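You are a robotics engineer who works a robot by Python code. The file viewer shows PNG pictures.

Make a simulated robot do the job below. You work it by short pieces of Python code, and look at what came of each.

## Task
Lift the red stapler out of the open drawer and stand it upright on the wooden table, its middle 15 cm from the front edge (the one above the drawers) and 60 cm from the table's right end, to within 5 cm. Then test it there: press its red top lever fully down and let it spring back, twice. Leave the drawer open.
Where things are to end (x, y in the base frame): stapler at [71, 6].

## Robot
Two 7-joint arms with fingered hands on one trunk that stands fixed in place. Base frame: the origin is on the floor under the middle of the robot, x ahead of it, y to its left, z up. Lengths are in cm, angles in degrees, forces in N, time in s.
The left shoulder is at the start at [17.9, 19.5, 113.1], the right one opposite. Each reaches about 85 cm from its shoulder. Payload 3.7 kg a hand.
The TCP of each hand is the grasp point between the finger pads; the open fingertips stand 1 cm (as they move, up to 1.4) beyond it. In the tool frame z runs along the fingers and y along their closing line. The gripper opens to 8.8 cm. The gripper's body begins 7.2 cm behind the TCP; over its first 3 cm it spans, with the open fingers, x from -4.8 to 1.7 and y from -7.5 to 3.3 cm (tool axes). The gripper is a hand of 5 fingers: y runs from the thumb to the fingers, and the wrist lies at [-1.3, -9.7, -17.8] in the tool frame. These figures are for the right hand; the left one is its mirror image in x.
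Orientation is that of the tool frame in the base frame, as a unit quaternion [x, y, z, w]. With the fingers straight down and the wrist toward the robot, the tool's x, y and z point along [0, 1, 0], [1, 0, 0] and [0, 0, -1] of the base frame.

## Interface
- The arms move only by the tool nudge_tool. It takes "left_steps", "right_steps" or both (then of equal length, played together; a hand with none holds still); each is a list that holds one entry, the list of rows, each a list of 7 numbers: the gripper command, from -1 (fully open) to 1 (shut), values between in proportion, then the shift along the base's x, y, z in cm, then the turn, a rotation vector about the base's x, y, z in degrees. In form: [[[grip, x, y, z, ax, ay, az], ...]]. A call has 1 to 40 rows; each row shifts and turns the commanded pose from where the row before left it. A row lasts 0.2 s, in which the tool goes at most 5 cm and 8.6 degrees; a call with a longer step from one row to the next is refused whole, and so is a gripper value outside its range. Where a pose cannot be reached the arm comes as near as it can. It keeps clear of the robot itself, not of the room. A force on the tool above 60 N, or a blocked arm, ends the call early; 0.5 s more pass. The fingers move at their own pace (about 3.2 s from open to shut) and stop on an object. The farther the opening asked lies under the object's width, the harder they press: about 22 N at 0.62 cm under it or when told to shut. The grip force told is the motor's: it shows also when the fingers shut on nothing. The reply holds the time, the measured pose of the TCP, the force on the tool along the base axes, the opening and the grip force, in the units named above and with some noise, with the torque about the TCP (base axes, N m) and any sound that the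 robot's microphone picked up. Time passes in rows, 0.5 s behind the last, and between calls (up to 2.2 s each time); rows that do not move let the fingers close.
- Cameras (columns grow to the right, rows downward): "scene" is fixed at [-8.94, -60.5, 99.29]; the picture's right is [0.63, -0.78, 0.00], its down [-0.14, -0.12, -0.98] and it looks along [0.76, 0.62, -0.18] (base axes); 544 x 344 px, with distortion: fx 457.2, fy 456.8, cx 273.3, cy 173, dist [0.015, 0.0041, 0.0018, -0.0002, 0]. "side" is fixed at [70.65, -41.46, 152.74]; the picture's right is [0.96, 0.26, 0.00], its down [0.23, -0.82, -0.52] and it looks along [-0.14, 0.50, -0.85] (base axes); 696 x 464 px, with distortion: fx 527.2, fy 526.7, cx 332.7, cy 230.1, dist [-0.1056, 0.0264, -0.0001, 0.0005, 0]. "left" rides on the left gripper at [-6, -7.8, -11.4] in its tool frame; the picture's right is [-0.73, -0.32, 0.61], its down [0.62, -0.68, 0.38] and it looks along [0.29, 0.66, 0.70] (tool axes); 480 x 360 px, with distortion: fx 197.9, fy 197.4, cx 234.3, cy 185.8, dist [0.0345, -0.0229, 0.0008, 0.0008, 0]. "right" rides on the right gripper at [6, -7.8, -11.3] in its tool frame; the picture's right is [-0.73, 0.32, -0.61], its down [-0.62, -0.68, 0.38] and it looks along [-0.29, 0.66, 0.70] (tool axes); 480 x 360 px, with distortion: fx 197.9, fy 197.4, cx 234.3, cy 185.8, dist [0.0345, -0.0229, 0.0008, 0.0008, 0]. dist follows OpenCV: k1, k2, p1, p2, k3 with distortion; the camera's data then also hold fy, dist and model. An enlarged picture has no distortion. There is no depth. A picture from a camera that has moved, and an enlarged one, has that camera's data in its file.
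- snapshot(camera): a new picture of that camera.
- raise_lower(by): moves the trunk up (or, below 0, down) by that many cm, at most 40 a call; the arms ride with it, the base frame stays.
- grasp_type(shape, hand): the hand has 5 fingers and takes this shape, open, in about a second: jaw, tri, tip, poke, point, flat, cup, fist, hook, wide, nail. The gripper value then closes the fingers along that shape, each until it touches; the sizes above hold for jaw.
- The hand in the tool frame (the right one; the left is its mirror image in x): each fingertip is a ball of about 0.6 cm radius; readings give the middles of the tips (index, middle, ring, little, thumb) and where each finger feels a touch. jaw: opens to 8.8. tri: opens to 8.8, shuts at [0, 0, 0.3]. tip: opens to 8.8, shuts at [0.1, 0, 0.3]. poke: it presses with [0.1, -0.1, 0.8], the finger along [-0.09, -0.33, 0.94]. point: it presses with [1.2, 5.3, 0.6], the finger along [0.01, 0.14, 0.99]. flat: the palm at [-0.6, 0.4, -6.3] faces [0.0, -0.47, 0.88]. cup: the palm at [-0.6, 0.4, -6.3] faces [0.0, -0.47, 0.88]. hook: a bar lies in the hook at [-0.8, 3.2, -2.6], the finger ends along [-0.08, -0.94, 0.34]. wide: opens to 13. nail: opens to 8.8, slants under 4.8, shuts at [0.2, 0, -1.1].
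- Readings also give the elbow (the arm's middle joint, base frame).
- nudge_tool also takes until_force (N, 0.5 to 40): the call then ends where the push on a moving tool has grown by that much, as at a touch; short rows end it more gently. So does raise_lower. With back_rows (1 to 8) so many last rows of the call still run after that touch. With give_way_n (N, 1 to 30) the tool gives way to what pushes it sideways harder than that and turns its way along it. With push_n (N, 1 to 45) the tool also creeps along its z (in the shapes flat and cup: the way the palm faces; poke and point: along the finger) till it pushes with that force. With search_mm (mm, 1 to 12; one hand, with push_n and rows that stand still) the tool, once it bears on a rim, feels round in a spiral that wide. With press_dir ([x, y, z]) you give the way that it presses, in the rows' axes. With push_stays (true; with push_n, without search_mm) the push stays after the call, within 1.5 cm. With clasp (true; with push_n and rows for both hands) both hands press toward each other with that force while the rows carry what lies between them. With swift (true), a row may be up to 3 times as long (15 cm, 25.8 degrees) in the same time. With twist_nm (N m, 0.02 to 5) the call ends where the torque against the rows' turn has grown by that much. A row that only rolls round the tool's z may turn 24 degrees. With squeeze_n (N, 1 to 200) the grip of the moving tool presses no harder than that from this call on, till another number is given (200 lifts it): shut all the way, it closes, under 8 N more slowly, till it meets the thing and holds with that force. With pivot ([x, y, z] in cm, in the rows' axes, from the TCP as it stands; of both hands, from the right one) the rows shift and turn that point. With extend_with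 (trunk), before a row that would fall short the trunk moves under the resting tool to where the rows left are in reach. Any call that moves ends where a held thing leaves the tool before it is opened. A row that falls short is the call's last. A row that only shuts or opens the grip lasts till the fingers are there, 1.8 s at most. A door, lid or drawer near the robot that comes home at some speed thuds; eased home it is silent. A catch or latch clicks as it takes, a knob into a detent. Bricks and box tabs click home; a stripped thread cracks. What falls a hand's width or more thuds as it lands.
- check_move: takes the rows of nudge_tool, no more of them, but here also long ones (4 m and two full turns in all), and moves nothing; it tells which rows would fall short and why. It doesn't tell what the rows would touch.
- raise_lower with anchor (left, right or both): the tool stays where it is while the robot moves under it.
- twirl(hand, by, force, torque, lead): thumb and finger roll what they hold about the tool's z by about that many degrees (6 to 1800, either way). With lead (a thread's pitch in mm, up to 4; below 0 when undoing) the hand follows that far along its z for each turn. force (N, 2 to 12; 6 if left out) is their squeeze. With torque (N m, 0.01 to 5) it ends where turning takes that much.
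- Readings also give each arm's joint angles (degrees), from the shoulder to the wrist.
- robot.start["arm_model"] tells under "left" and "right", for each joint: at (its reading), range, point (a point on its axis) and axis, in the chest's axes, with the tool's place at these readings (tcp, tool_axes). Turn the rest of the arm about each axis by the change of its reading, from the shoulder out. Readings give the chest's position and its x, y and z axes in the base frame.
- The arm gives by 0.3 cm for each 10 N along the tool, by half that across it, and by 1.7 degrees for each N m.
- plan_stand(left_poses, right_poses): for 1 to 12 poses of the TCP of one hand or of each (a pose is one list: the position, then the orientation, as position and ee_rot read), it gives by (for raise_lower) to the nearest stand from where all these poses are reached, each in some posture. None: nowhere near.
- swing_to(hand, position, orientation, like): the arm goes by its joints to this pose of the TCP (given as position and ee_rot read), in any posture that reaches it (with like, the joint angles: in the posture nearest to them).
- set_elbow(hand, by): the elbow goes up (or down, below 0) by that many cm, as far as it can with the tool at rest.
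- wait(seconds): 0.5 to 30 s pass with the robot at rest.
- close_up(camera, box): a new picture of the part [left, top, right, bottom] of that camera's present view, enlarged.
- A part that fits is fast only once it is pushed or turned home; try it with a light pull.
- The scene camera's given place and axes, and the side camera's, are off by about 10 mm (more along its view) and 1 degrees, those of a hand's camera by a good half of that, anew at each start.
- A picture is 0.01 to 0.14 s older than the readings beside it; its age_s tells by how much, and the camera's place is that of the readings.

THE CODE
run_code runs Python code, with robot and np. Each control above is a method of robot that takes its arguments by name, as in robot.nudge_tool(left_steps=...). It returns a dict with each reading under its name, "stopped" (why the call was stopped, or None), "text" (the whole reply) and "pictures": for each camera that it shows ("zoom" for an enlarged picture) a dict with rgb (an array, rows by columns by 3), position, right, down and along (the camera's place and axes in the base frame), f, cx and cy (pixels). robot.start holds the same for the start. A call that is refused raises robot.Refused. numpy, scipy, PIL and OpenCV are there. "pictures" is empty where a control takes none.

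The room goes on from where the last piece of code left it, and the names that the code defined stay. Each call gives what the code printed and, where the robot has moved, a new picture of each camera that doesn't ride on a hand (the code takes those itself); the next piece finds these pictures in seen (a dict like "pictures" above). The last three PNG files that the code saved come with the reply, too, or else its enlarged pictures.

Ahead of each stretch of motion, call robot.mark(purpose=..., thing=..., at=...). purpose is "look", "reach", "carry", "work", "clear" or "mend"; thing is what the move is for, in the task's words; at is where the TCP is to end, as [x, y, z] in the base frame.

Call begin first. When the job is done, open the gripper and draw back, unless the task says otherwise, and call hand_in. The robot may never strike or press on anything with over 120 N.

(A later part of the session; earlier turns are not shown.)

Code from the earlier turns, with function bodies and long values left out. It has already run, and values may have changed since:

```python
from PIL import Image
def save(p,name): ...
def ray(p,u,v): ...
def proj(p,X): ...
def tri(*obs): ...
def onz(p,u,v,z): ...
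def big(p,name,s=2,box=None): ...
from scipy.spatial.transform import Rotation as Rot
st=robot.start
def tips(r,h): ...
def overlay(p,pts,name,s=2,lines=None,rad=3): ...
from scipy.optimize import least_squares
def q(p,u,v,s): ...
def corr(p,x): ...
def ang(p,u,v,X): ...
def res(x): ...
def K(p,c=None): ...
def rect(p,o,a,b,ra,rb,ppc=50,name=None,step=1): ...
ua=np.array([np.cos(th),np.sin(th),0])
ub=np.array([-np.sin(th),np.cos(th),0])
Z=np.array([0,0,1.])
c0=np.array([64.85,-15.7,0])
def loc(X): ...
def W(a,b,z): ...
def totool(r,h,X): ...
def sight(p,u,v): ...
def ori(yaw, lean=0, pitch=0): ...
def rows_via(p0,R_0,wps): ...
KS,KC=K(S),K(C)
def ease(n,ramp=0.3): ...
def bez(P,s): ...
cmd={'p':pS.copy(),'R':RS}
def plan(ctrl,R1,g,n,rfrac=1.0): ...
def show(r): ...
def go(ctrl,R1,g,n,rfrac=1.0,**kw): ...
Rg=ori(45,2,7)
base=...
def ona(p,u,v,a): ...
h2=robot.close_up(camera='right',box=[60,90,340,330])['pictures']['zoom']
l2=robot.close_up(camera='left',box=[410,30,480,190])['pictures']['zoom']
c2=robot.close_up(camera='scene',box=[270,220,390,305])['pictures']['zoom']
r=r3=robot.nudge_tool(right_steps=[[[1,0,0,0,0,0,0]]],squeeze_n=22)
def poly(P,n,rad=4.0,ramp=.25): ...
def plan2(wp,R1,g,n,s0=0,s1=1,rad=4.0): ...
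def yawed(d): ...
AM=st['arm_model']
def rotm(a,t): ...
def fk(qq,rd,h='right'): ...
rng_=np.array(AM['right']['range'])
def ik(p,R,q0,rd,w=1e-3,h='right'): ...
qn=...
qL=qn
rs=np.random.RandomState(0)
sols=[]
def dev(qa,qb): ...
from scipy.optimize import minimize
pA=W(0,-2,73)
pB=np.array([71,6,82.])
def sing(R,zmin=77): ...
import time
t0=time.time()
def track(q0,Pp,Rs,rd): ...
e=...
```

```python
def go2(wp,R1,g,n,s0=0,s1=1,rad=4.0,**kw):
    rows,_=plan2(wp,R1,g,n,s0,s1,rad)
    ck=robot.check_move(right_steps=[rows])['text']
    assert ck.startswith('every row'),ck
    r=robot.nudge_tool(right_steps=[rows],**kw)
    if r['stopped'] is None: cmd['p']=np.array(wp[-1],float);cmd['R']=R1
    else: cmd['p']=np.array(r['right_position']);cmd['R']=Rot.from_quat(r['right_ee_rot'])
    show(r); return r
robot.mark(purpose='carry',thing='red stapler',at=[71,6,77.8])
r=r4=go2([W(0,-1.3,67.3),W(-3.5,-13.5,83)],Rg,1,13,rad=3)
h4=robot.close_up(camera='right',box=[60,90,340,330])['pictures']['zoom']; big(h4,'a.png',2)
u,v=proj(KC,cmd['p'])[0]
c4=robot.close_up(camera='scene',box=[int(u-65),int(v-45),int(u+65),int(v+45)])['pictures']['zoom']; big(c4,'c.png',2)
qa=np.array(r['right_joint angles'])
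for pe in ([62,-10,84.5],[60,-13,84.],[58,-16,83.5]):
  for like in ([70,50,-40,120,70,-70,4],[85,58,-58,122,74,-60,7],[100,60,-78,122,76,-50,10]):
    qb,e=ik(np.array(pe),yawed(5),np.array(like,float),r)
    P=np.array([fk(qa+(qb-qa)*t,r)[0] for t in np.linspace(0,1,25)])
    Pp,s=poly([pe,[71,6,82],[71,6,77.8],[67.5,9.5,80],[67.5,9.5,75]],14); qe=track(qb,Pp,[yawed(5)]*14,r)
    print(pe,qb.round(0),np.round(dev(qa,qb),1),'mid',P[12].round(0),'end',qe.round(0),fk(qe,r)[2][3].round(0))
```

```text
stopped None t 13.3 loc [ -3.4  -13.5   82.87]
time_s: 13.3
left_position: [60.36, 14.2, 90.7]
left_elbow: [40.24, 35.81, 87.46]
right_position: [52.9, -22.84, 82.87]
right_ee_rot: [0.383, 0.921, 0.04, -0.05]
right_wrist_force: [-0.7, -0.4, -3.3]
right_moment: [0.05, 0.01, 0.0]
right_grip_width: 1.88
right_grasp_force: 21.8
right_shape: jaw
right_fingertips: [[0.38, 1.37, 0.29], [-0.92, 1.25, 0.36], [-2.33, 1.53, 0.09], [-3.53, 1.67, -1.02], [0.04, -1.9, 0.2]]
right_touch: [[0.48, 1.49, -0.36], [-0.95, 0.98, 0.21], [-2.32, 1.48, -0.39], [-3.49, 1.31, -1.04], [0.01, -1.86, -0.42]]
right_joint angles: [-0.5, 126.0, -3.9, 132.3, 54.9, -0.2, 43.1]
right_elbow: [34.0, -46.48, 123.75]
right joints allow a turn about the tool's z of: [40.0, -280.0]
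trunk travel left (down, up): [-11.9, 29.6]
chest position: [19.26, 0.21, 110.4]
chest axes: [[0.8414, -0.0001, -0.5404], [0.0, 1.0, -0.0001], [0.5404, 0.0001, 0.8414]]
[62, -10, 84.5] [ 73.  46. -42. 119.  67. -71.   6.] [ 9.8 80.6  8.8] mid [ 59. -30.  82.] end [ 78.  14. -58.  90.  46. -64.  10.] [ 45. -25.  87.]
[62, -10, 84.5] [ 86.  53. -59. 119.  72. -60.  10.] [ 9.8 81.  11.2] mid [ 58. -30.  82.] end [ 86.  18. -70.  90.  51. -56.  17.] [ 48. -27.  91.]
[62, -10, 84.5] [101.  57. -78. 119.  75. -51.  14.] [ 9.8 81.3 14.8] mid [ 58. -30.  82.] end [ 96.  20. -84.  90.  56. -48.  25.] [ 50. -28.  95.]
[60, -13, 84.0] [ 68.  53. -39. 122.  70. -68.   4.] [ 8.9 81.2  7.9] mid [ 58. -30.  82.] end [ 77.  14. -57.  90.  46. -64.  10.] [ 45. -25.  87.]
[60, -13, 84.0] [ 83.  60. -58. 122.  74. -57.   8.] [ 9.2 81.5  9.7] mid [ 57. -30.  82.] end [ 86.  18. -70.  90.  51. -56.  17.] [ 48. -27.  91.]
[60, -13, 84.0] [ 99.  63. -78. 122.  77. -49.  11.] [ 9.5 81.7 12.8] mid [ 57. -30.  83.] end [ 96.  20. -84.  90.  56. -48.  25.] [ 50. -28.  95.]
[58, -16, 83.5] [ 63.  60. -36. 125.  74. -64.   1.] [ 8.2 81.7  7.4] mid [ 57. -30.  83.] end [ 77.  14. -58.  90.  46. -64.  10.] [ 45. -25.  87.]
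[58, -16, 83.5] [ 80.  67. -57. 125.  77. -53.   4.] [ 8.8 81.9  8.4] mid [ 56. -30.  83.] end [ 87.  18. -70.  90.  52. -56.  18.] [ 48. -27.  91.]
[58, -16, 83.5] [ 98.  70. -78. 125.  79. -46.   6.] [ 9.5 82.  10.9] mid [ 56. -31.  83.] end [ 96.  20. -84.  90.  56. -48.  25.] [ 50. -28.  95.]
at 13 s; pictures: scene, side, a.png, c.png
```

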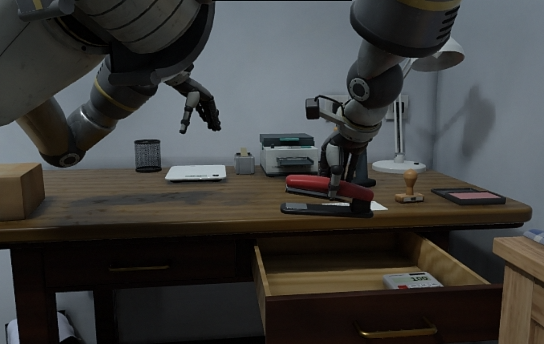

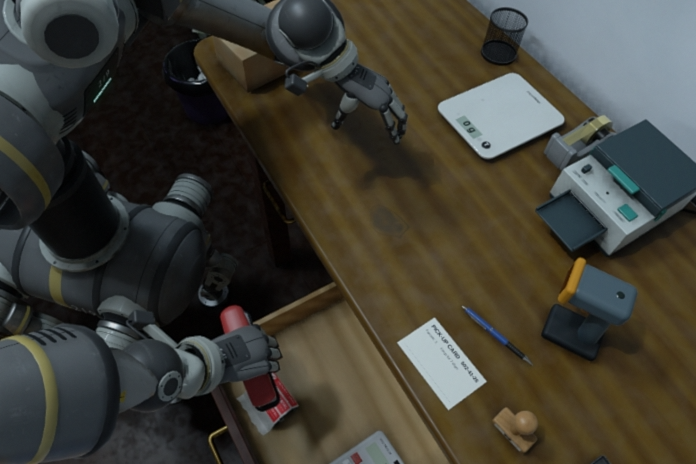

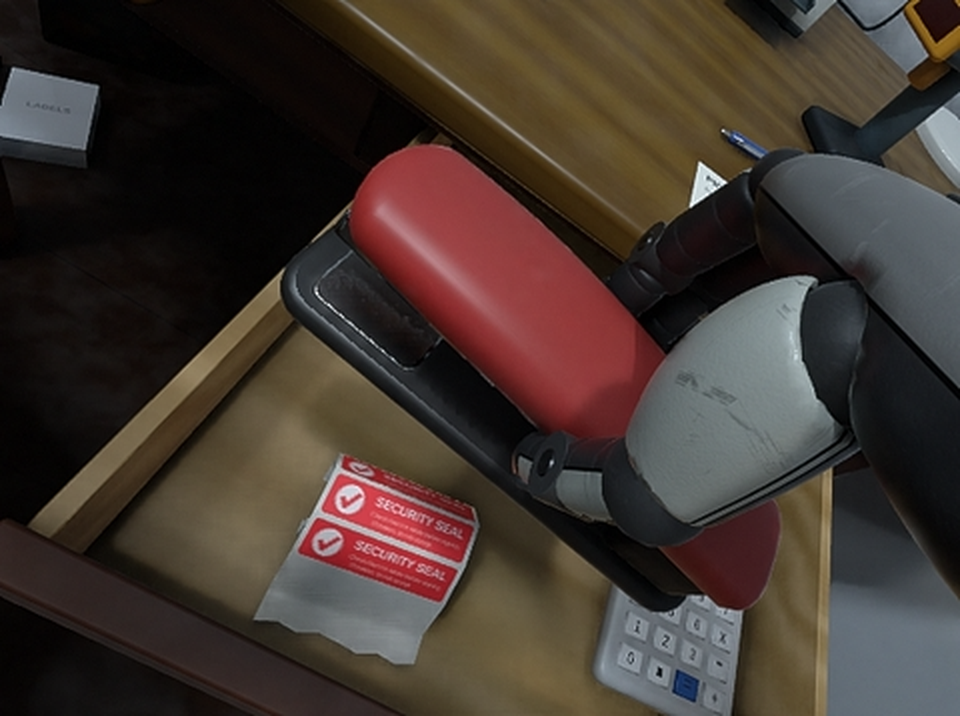

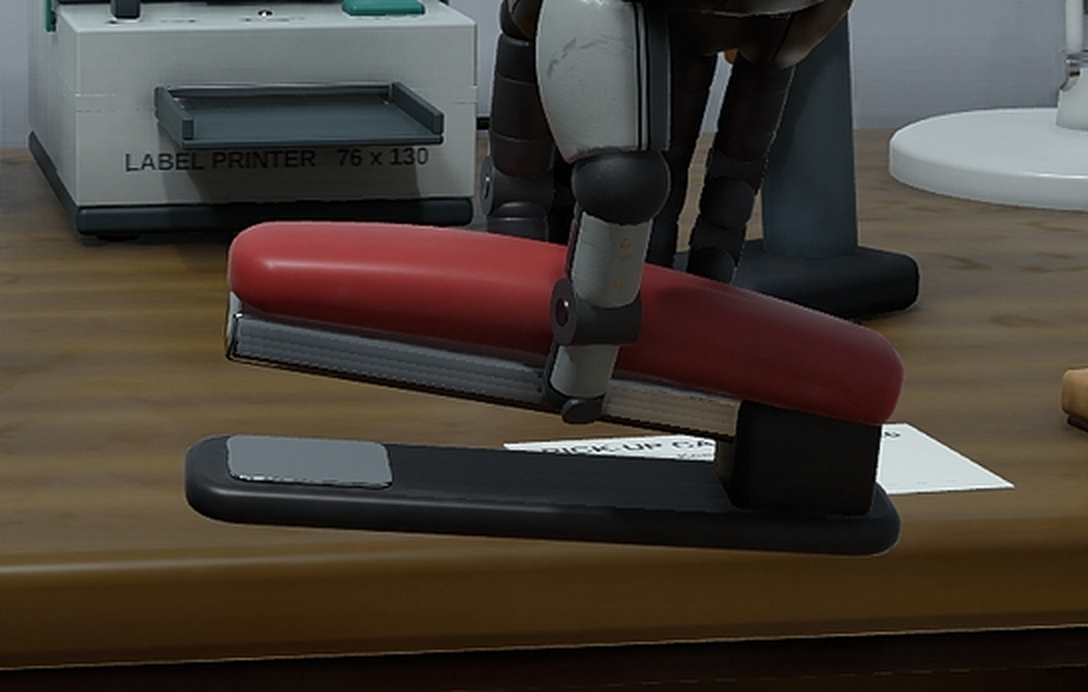

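```python
H2,C2,L2,H4,C4=K(h2,'right'),K(c2,'scene'),K(l2,'left'),K(h4,'right'),K(c4,'scene')
def onb(p,u,v,b):
    o,d=ray(p,u,v); return o+d*(b-(o-c0)@ub)/(d@ub)
M={}
for n,a,b in [('afn',(276,346),(245,561)),('arn',(388,409),(388,556)),('ch',(291,280),(240,459)),('cap',(748,596),(803,458))]:
    X,e=tri(q(H2,*a,2),q(C2,*b,2)); M[n]=X; print(n,loc(X),e)
za=(M['afn'][2]+M['arn'][2])/2
M['aff']=onz(*q(C2,235,517,2),za);M['arf']=onz(*q(C2,375,512,2),za)
M['pf']=onz(*q(C2,680,540,2),za-.05);M['pr']=onz(*q(C2,797,535,2),za-.05)
print({k:loc(v) for k,v in M.items()})
cen=W(-.15,0,60.1)
def fitpose(obs,p0):
    def f(x):
        R=Rot.from_rotvec(x[3:],degrees=True)
        return np.concatenate([ang(p,u,v,R.apply(M[n]-cen)+x[:3])*np.linalg.norm(x[:3]-p['position'])/57.3 for n,(p,u,v) in obs])
    s=least_squares(f,np.r_[p0,0,0,0]); return s.x[:3],Rot.from_rotvec(s.x[3:],degrees=True),np.abs(s.fun).max()
obs=[('afn',q(H4,314,292,2)),('afn',q(C4,230,479,2)),('arn',q(H4,413,369,2)),('arn',q(C4,392,487,2)),('aff',q(C4,228,436,2)),('arf',q(C4,387,443,2)),('ch',q(C4,233,360,2)),('pf',q(C4,737,508,2)),('pr',q(C4,873,515,2)),('cap',q(C4,888,424,2)),('cap',q(H4,750,610,2))]
ps,Rs,e=fitpose(obs,cmd['p']-4*Z); rv=Rs.as_rotvec(degrees=True); print(ps,[rv@ua,rv@ub,rv@Z],e)
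Rh=Rot.from_quat(r4['right_ee_rot']); off=Rh.inv().apply(ps-np.array(r4['right_position']))
Rp=Rs.inv()*Rh; pplace=np.array([71,6,73.55])-Rp.apply(off); print(off,pplace,Rp.as_matrix().T@np.stack([ua,ub,Z],1))
bl=[Rs.apply(b-cen)+ps for b in base]; ax=[Rs.apply(W(a,0,z)-cen)+ps for a,z in [(-7,66.2),(-3,66.3),(0,66),(7,64.5)]]
s4=robot.close_up(camera='side',box=[170,295,350,420])['pictures']['zoom']; overlay(K(s4,'side'),None,'b.png',1,lines=[bl,ax])
overlay(H4,None,'a.png',2,lines=[bl,ax])
```

```text
afn [-6.86 -1.56 61.21] [0.15, 0.15]
arn [-3.56 -1.46 61.15] [0.03, 0.03]
ch [-7.07 -1.24 63.69] [0.02, 0.02]
cap [ 6.7  -1.65 63.31] [0.23, 0.23]
{'afn': array([-6.86, -1.56, 61.21]), 'arn': array([-3.56, -1.46, 61.15]), 'ch': array([-7.07, -1.24, 63.69]), 'cap': array([ 6.7 , -1.65, 63.31]), 'aff': array([-6.8 ,  1.15, 61.18]), 'arf': array([-3.35,  1.  , 61.18]), 'pf': array([ 3.62, -1.44, 61.13]), 'pr': array([ 6.5 , -1.52, 61.13])}
[ 53.5  -22.17  79.16] [np.float64(6.024710045604392), np.float64(3.1367685424819283), np.float64(-6.166710801401875)] 0.2899114016406591
[-0.4   0.77  3.71] [70.59  5.7  77.33] [[-0.99 -0.1   0.07]
 [-0.1   0.99 -0.07]
 [-0.07 -0.08 -0.99]]
at 13 s; pictures: b.png, a.png
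```

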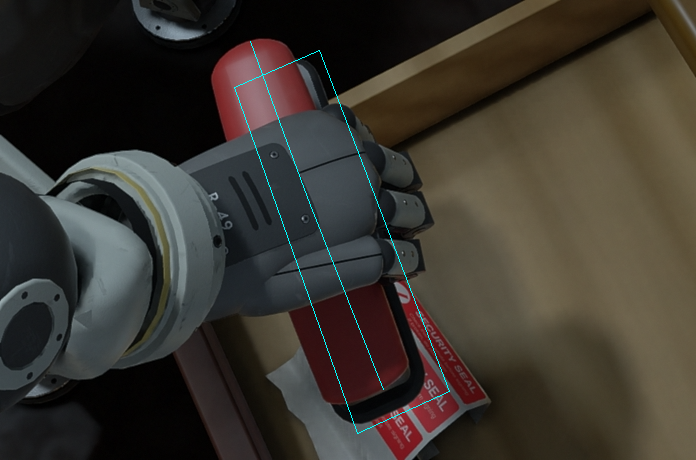

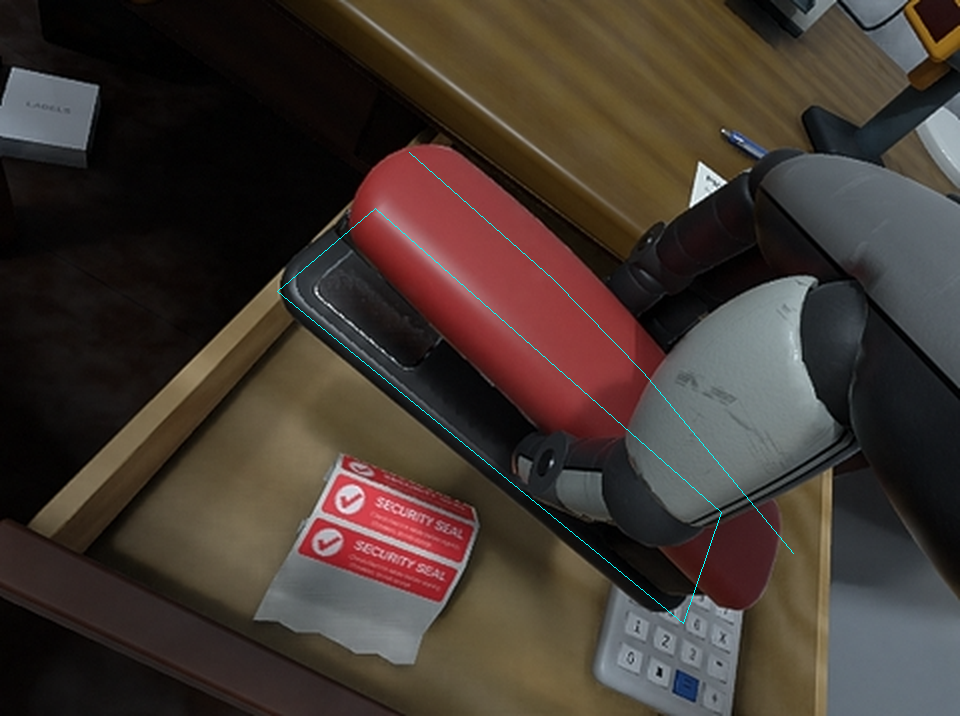

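```python
Rs2=Rot.from_rotvec(4.8*ua+3.1*ub-6.3*Z,degrees=True); Rp=Rs2.inv()*Rh
pe=np.array([61,-11,84.5]); qb,e=ik(pe,Rp,np.array([95,57,-70,120,75,-55,10.]),r4); print(qb,e,dev(qa,qb))
robot.mark(purpose='carry',thing='red stapler',at=[70.7,5.8,77.3])
r=r5=robot.swing_to(hand='right',position=[float(x) for x in pe],orientation=[float(x) for x in Rp.as_quat()],like=[float(x) for x in qb]); show(r)
cmd['p']=pe.copy();cmd['R']=Rp
rows,Pp=plan2([[69.8,4.2,82],[70.7,5.8,78.6]],Rp,1,11)
print(robot.check_move(right_steps=[rows])['text'])
h5=robot.close_up(camera='right',box=[60,90,340,330])['pictures']['zoom']; big(h5,'a.png',2)
```

```text
[ 96.76  55.49 -71.31 120.27  72.85 -60.35  13.06] 3.831646287204981e-05 (np.float64(9.849491397291777), np.float64(81.04056135149187), np.float64(10.451017494580935))
stopped None t 17.6 loc [-6.01  0.64 84.52]
time_s: 17.6
left_position: [60.36, 14.2, 90.71]
left_elbow: [40.32, 35.4, 87.48]
right_position: [61.05, -11.0, 84.52]
right_ee_rot: [0.334, 0.942, -0.011, -0.044]
right_wrist_force: [0.5, 0.0, -2.5]
right_moment: [0.04, 0.03, 0.04]
right_grip_width: 1.82
right_grasp_force: 22.0
right_shape: jaw
right_fingertips: [[0.51, 1.51, 0.28], [-0.92, 1.25, 0.36], [-2.36, 1.62, 0.01], [-3.57, 1.62, -0.96], [-0.09, -2.01, 0.22]]
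right_touch: [[0.48, 1.49, -0.28], [-0.88, 0.9, 0.26], [-2.45, 1.39, -0.44], [-3.54, 1.45, -1.07], [-0.12, -1.78, -0.44]]
right_joint angles: [94.9, 54.7, -68.8, 120.3, 72.4, -61.7, 12.9]
right_elbow: [40.62, -44.93, 100.22]
trunk travel left (down, up): [-11.9, 29.6]
chest position: [19.3, 0.2, 110.35]
chest axes: [[0.8406, 0.0001, -0.5417], [0.0, 1.0, 0.0], [0.5417, 0.0, 0.8406]]
every row is in reach
right fingertips at the last pose, as now bent (base frame): [[71.2, 7.2, 78.3], [72.2, 6.3, 78.2], [73.6, 5.5, 78.3], [74.6, 4.9, 79.2], [69.5, 4.2, 78.5]]
at 18 s; pictures: scene, side, a.png
```

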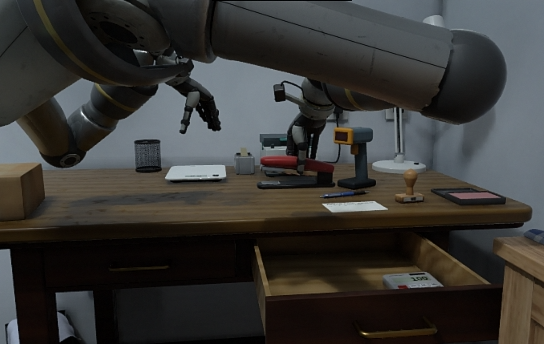

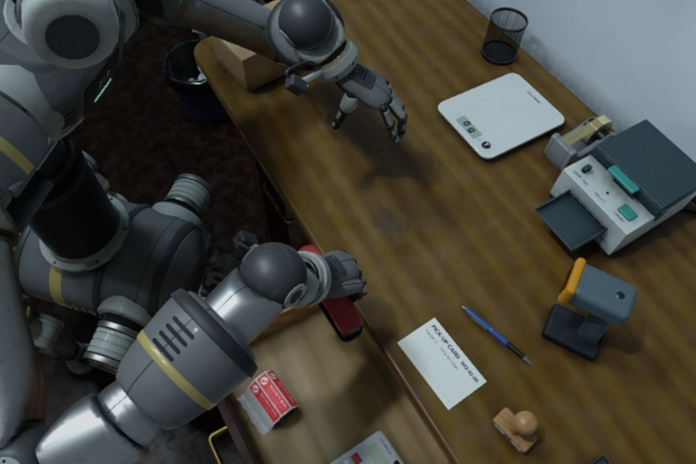

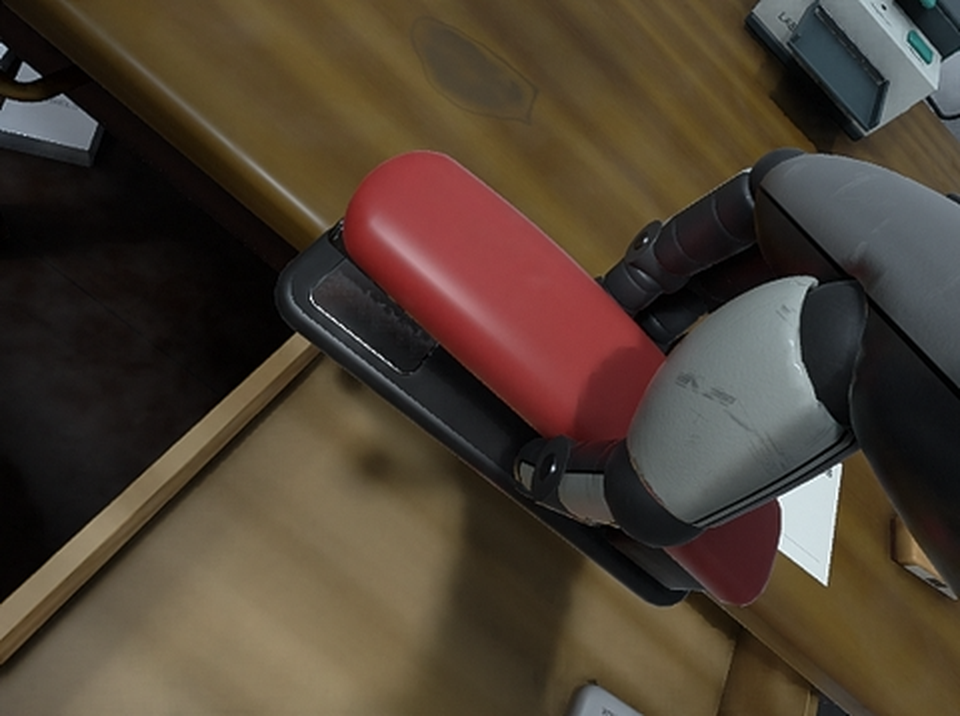

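```python
r=r6=go2([[70.0,4.6,81.5],[70.85,5.85,78.4]],Rp,1,11)
if r['stopped'] is None:
    r=r7=robot.nudge_tool(right_steps=[[[1,0,0,-.2,0,0,0]]*10],until_force=3.5); show(r)
    cmd['p']=np.array(r['right_position'])
h7=robot.close_up(camera='right',box=[60,90,340,330])['pictures']['zoom']; big(h7,'a.png',2)
u,v=proj(KC,[71,6,78])[0]; cbox=[int(u-46),int(v-32),int(u+46),int(v+28)]
c7=robot.close_up(camera='scene',box=cbox)['pictures']['zoom']; big(c7,'c.png',2)
l7=robot.close_up(camera='left',box=[220,60,420,210])['pictures']['zoom']; big(l7,'b.png',2)
```

```text
stopped None t 20.3 loc [-11.    19.41  78.4 ]
time_s: 20.3
left_position: [60.36, 14.19, 90.74]
left_elbow: [40.07, 35.68, 87.54]
right_position: [70.8, 5.8, 78.4]
right_ee_rot: [0.334, 0.942, -0.011, -0.044]
right_wrist_force: [1.0, -0.3, -2.3]
right_moment: [0.04, 0.04, 0.02]
right_grip_width: 1.76
right_grasp_force: 22.0
right_shape: jaw
right_fingertips: [[0.64, 1.43, 0.27], [-0.92, 1.25, 0.36], [-2.36, 1.62, 0.01], [-3.57, 1.62, -0.96], [-0.09, -2.01, 0.22]]
right_touch: [[0.6, 1.39, -0.33], [-0.89, 0.88, 0.18], [-2.36, 1.44, -0.41], [-3.64, 1.41, -1.06], [-0.1, -1.82, -0.39]]
right_joint angles: [96.4, 20.3, -74.4, 85.8, 62.3, -59.3, 12.5]
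right_elbow: [49.91, -28.07, 95.94]
right joints allow a turn about the tool's z of: [70.0, -80.0]
trunk travel left (down, up): [-11.9, 29.6]
chest position: [19.23, 0.2, 110.43]
chest axes: [[0.842, 0.0001, -0.5395], [0.0, 1.0, 0.0001], [0.5395, 0.0, 0.842]]
stopped stopped in row 9 (right hand): the force on the tool changed by as much as was asked; the commanded pose now lies on the row's line, as far along as the tool got t 22.6 loc [-10.93  19.57  77.07]
time_s: 22.6
left_position: [60.35, 14.2, 90.69]
left_elbow: [40.07, 35.68, 87.54]
right_position: [70.96, 5.87, 77.07]
right_ee_rot: [0.335, 0.941, -0.011, -0.045]
right_wrist_force: [2.0, -0.1, -0.8]
right_moment: [0.07, 0.07, -0.04]
right_grip_width: 1.76
right_grasp_force: 22.3
right_shape: jaw
right_fingertips: [[0.64, 1.43, 0.27], [-0.89, 1.17, 0.31], [-2.42, 1.49, -0.11], [-3.64, 1.62, -1.12], [0.08, -1.9, 0.16]]
right_touch: [[0.68, 1.41, -0.19], [-0.91, 0.94, 0.17], [-2.46, 1.29, -0.42], [-3.52, 1.35, -1.12], [0.02, -1.87, -0.54]]
right_joint angles: [95.2, 19.8, -74.6, 84.4, 61.7, -58.1, 11.7]
right_elbow: [49.85, -28.08, 95.3]
right joints allow a turn about the tool's z of: [70.0, -80.0]
trunk travel left (down, up): [-12.0, 29.6]
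chest position: [19.22, 0.2, 110.43]
chest axes: [[0.8419, 0.0, -0.5396], [0.0, 1.0, 0.0], [0.5396, 0.0, 0.8419]]
stopped in row 9 (right hand): the force on the tool changed by as much as was asked; the commanded pose now lies on the row's line, as far along as the tool got
at 23 s; pictures: scene, side, a.png, c.png, b.png
```

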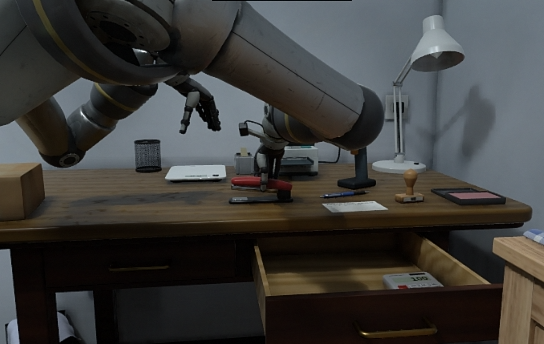

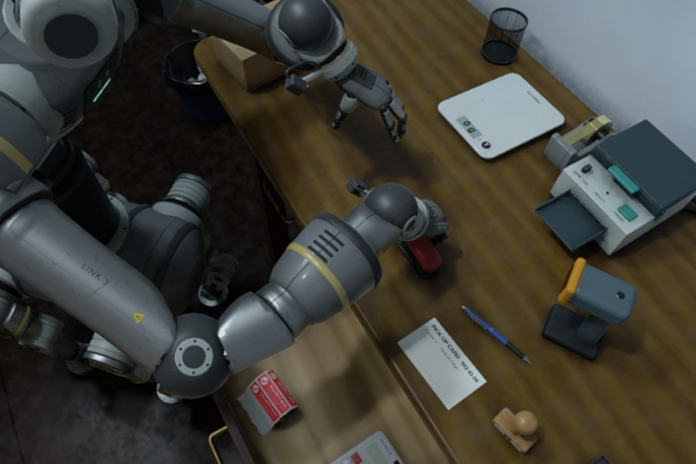

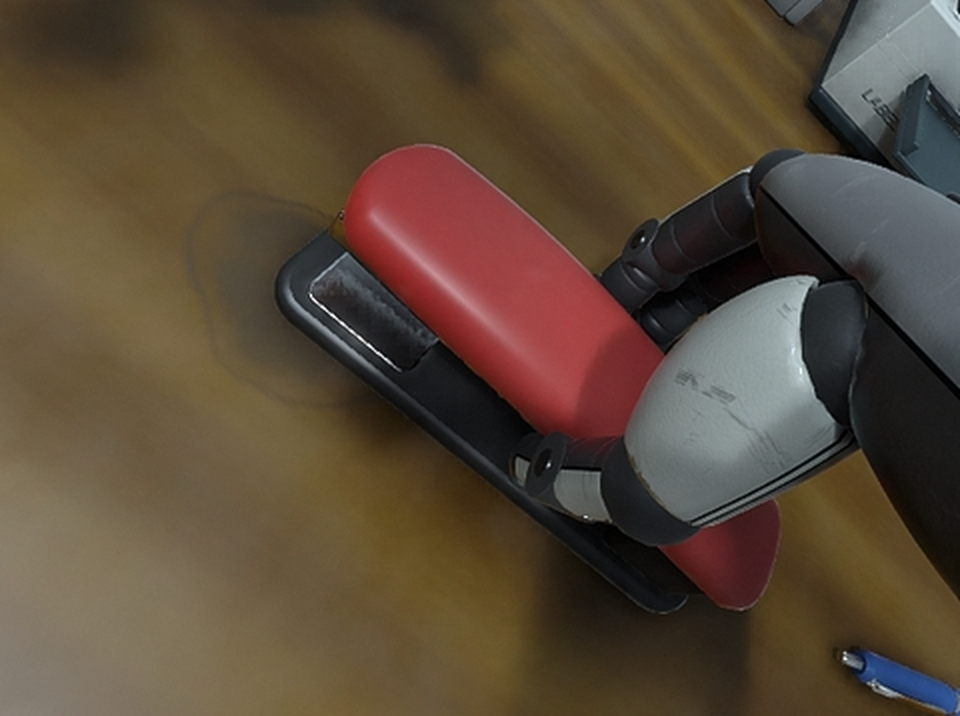

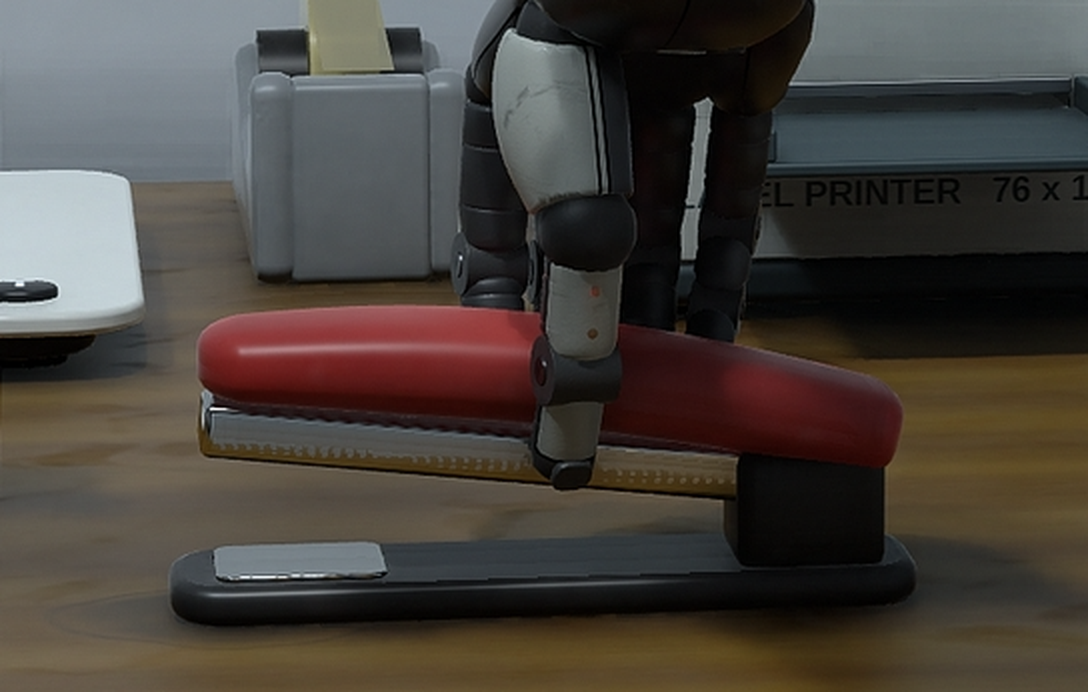

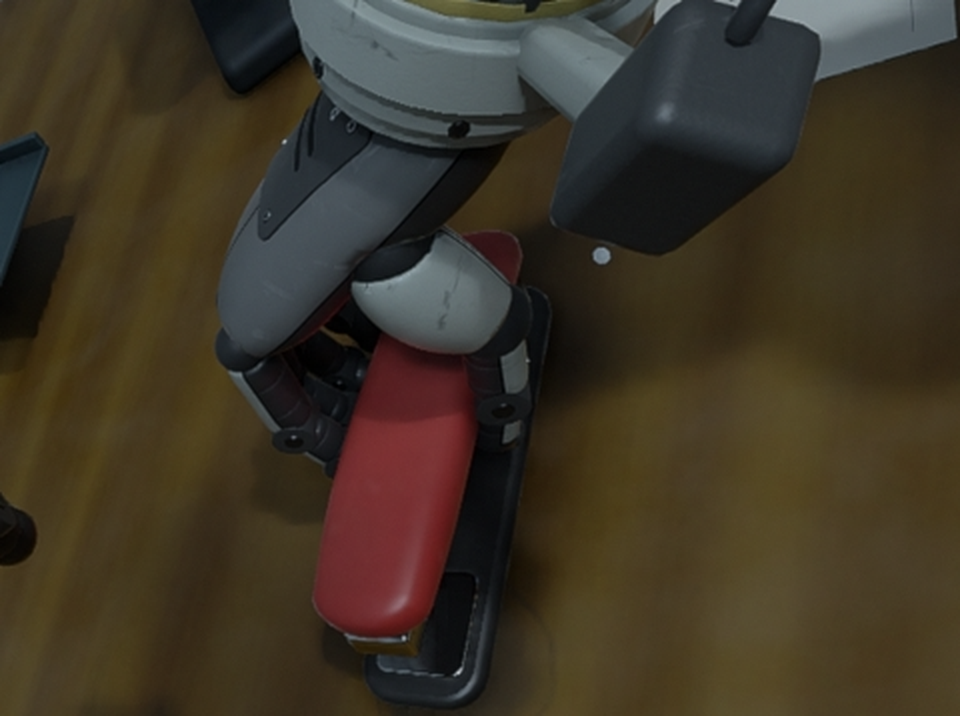

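```python
Rf=ori(60,0,0); ph=W(-16.6,19.0,82.0)
robot.mark(purpose='clear',thing='red stapler',at=[float(x) for x in ph])
g=-.4
r=robot.nudge_tool(right_steps=[[[g,0,0,0,0,0,0]]]); show(r)
cmd['p']=np.array(r['right_position'])
if r['right_grip_width']>5.5:
    robot.mark(purpose='reach',thing="stapler's red top lever",at=[float(x) for x in ph])
    r=r8=go2([W(-12,19.6,81.2),ph],Rf,g,7,.3,1,3)
    if r['stopped'] is None:
        r=r9=robot.grasp_type(shape='fist',hand='right'); show(r)
h9=robot.close_up(camera='right',box=[100,110,380,350])['pictures']['zoom']; big(h9,'a.png',2)
cbox=[212,140,304,210]
c9=robot.close_up(camera='scene',box=cbox)['pictures']['zoom']; big(c9,'c.png',2)
l9=robot.close_up(camera='left',box=[210,60,430,225])['pictures']['zoom']; big(l9,'b.png',2)
```

```text
stopped None t 24.6 loc [-10.95  19.56  77.11]
time_s: 24.6
left_position: [60.34, 14.19, 90.73]
left_elbow: [40.07, 35.68, 87.54]
right_position: [70.94, 5.87, 77.11]
right_ee_rot: [0.334, 0.941, -0.01, -0.043]
right_wrist_force: [-0.3, 0.7, 0.5]
right_mean force: [0.53, 0.15, -0.03]
right_moment: [-0.03, 0.02, 0.05]
right_grip_width: 5.78
right_grasp_force: 0.1
right_shape: jaw
right_fingertips: [[0.47, 3.64, 0.22], [-0.8, 3.69, 0.3], [-2.33, 3.67, 0.08], [-3.57, 3.78, -1.08], [0.02, -3.61, 0.27]]
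right_joint angles: [95.2, 19.9, -74.6, 84.5, 61.5, -58.1, 11.8]
right_elbow: [49.85, -28.08, 95.3]
right joints allow a turn about the tool's z of: [70.0, -80.0]
trunk travel left (down, up): [-12.0, 29.6]
chest position: [19.21, 0.2, 110.43]
chest axes: [[0.8421, 0.0, -0.5394], [0.0, 1.0, 0.0], [0.5394, 0.0, 0.8421]]
stopped None t 26.4 loc [-16.63  18.92  81.99]
time_s: 26.4
left_position: [60.34, 14.2, 90.73]
left_elbow: [40.07, 35.68, 87.54]
right_position: [66.47, 9.44, 81.99]
right_ee_rot: [0.258, 0.966, -0.001, -0.002]
right_wrist_force: [0.1, 0.1, -0.4]
right_moment: [-0.01, 0.03, 0.04]
right_grip_width: 5.78
right_grasp_force: 0.0
right_shape: jaw
right_fingertips: [[0.47, 3.64, 0.22], [-0.8, 3.69, 0.3], [-2.33, 3.67, 0.08], [-3.57, 3.78, -1.08], [0.02, -3.61, 0.27]]
right_joint angles: [97.7, 19.2, -74.6, 95.8, 59.3, -62.3, 12.9]
right_elbow: [50.6, -27.88, 96.27]
right joints allow a turn about the tool's z of: [50.0, -130.0]
trunk travel left (down, up): [-12.0, 29.6]
chest position: [19.21, 0.2, 110.44]
chest axes: [[0.8421, 0.0, -0.5394], [0.0, 1.0, 0.0], [0.5394, 0.0, 0.8421]]
stopped None t 28.0 loc [-16.6   18.92  82.  ]
time_s: 28.0
left_position: [60.34, 14.19, 90.73]
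left_elbow: [40.07, 35.68, 87.54]
right_position: [66.49, 9.41, 82.0]
right_ee_rot: [0.258, 0.966, 0.0, -0.003]
right_wrist_force: [-0.3, 0.7, -0.1]
right_moment: [0.0, 0.0, 0.0]
right_grip_width: 0.0
right_grasp_force: 0.0
right_shape: fist
right_fingertips: [[0.56, -0.59, -4.45], [-0.81, -0.58, -4.64], [-2.21, -0.94, -4.69], [-3.12, -0.74, -4.97], [1.84, 1.74, -1.73]]
right_joint angles: [97.7, 19.2, -74.5, 95.7, 59.4, -62.3, 12.9]
right_elbow: [50.6, -27.88, 96.27]
trunk travel left (down, up): [-12.0, 29.6]
chest position: [19.21, 0.2, 110.44]
chest axes: [[0.8421, 0.0, -0.5394], [0.0, 1.0, 0.0], [0.5394, 0.0, 0.8421]]
at 28 s; pictures: scene, side, a.png, c.png, b.png
```

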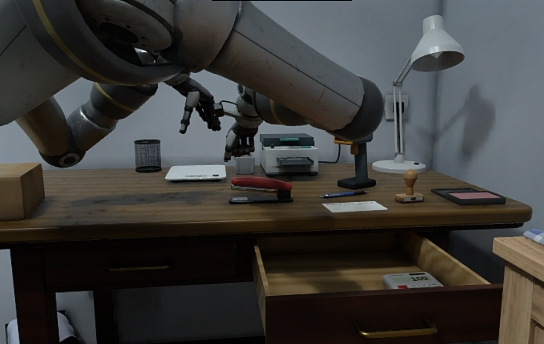

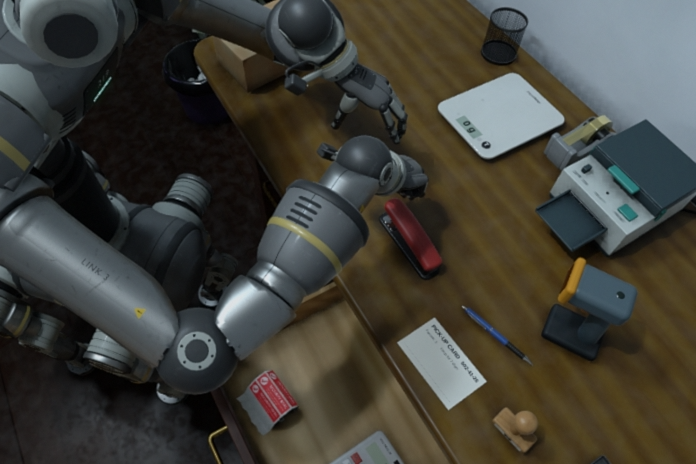

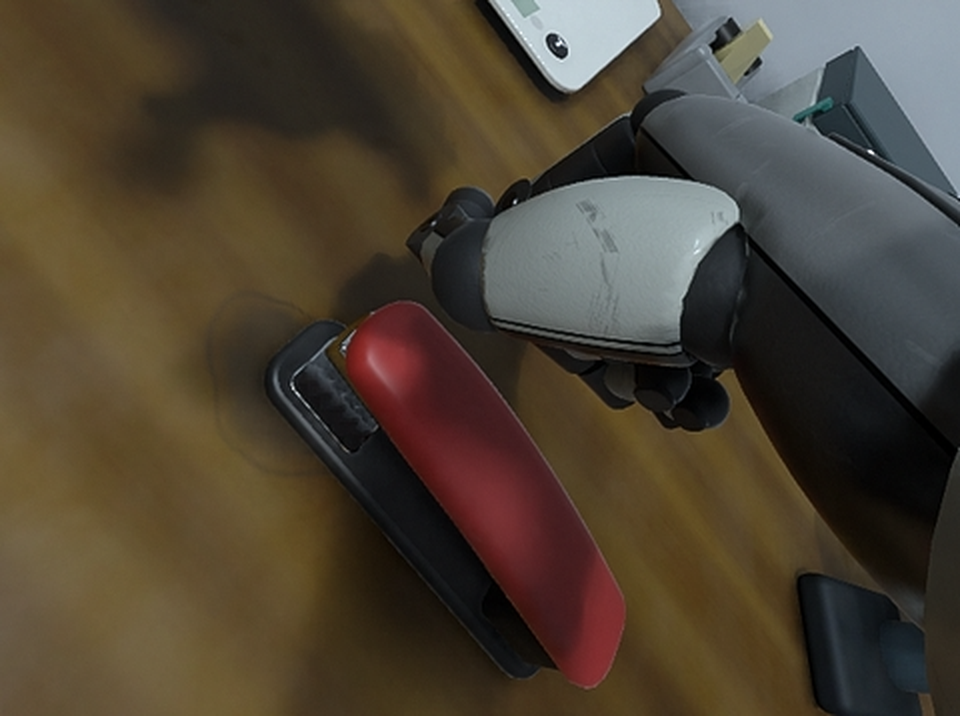

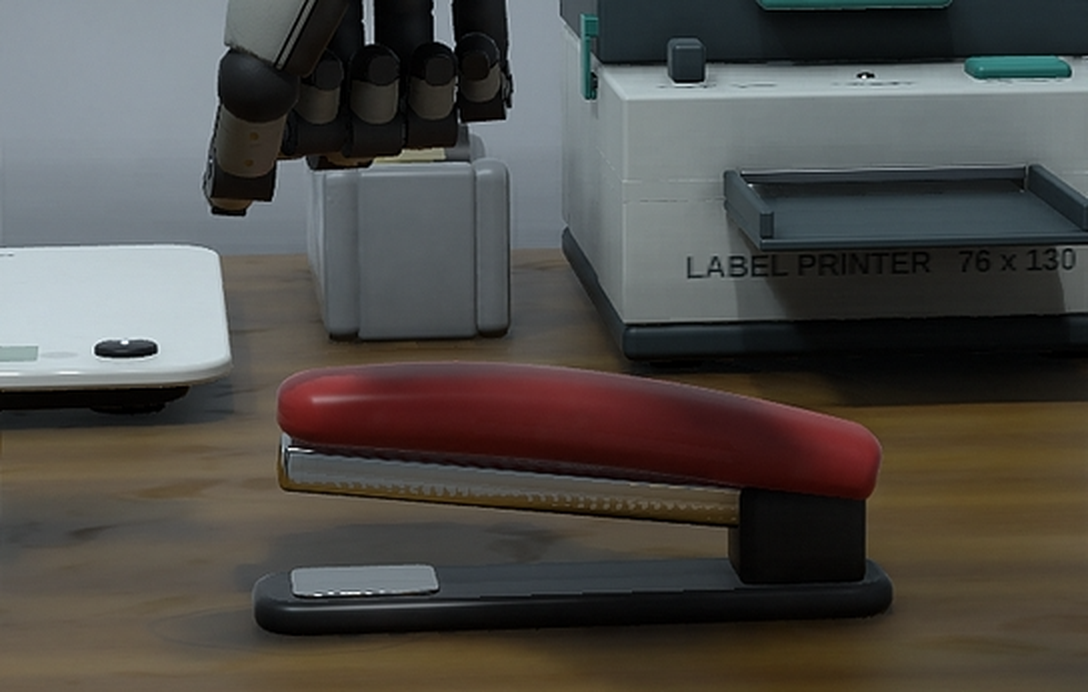

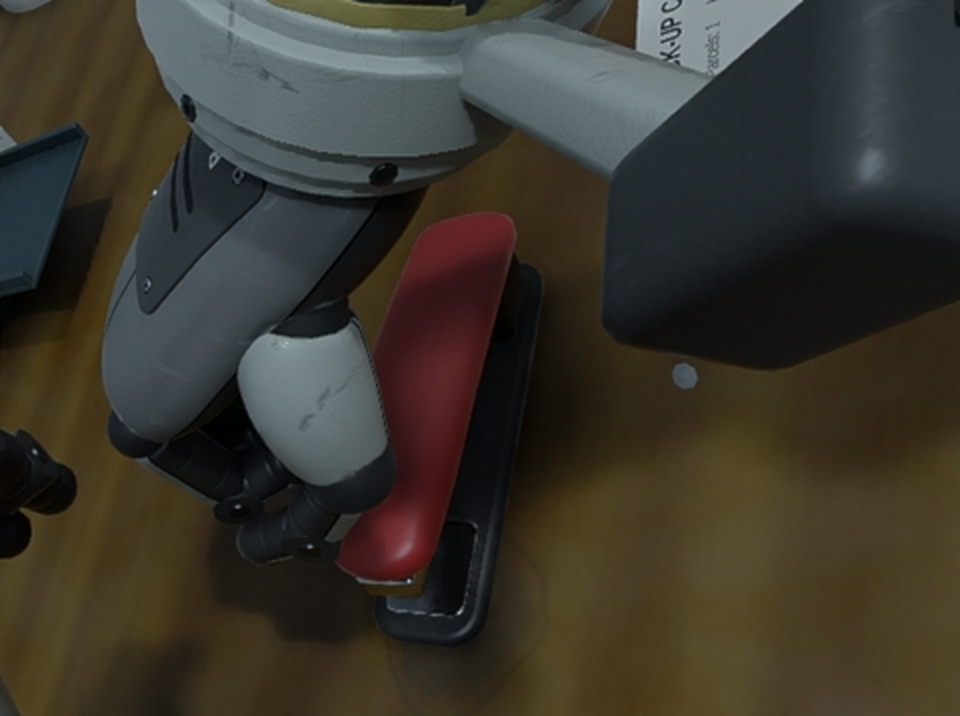

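```python
H9,C9,L9=K(h9,'right'),K(c9,'scene'),K(l9,'left')
s9=robot.close_up(camera='side',box=[330,150,490,285])['pictures']['zoom']; S9=K(s9,'side')
obs=[('afn',q(H9,288,383,2)),('afn',q(C9,294,599,2)),('afn',q(L9,463,615,2)),('arn',q(H9,351,456,2)),('arn',q(C9,440,593,2)),('arn',q(L9,478,523,2)),('aff',q(C9,291,569,2)),('aff',q(L9,386,612,2)),('arf',q(C9,434,565,2)),('ch',q(C9,284,491,2)),('ch',q(H9,326,355,2)),('ch',q(L9,418,597,2)),('pf',q(C9,742,584,2)),('pr',q(C9,865,580,2)),('cap',q(C9,872,499,2)),('cap',q(H9,590,688,2))]
ps9,Rs9,e=fitpose(obs,[71,6,73.5]); rv=Rs9.as_rotvec(degrees=True); print(ps9,loc(ps9),[rv@ua,rv@ub,rv@Z],e)
X,e=tri(q(L9,238,510,2),q(H9,515,197,2)); print('index PIP',totool(r9,'right',X),e)
X,e=tri(q(L9,308,549,2),q(C9,210,180,2)); print('thumb IP',totool(r9,'right',X),e)
def ontool(p,u,v,ax,val,rd=r9):
    o,d=ray(p,u,v);Ri=Rot.from_quat(rd['right_ee_rot']).inv();o=Ri.apply(o-rd['right_position']);d=Ri.apply(d);return (o+d*(val-o[ax])/d[ax]).round(2)
print('mid PIP bottom',ontool(*q(C9,340,168,2),1,1.7),'mid DIP bottom',ontool(*q(C9,378,156,2),1,-.8),'ring DIP',ontool(*q(C9,432,149,2),1,-.9),'index DIP',ontool(*q(C9,318,154,2),1,-.5),'thumb',ontool(*q(C9,272,202,2),1,0.3),ontool(*q(C9,245,215,2),1,1.7),'tip mid',ontool(*q(C9,377,68,2),1,-.58))
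i1=rect(S9,c0+78.45*Z,ua,ub,(-22,-1),(15,25)); i2=rect(L9,c0+78.9*Z,ua,ub,(-22,-1),(15,25)); i3=rect(C9,c0+19.6*ub,ua,Z,(-22,-1),(73,87))
Image.fromarray(np.vstack([i1,i2,i3])).save('a.png'); big(s9,'b.png',2)
```

```text
[71.11  6.12 73.2 ] [-11.01  19.85  73.2 ] [np.float64(-1.5028179487565285), np.float64(0.1260058725234864), np.float64(0.1581257941756368)] 0.21484767692220616
index PIP [ 1.57  2.02 -2.91] [0.05, 0.05]
thumb IP [ 2.68  0.56 -2.04] [0.09, 0.09]
mid PIP bottom [-0.68  1.7  -1.95] mid DIP bottom [-0.8  -0.8  -2.55] ring DIP [-2.06 -0.9  -2.66] index DIP [ 0.53 -0.5  -2.62] thumb [ 1.39  0.3  -1.46] [ 1.62  1.7  -0.97] tip mid [-0.87 -0.58 -4.53]
at 28 s; pictures: a.png, b.png
```

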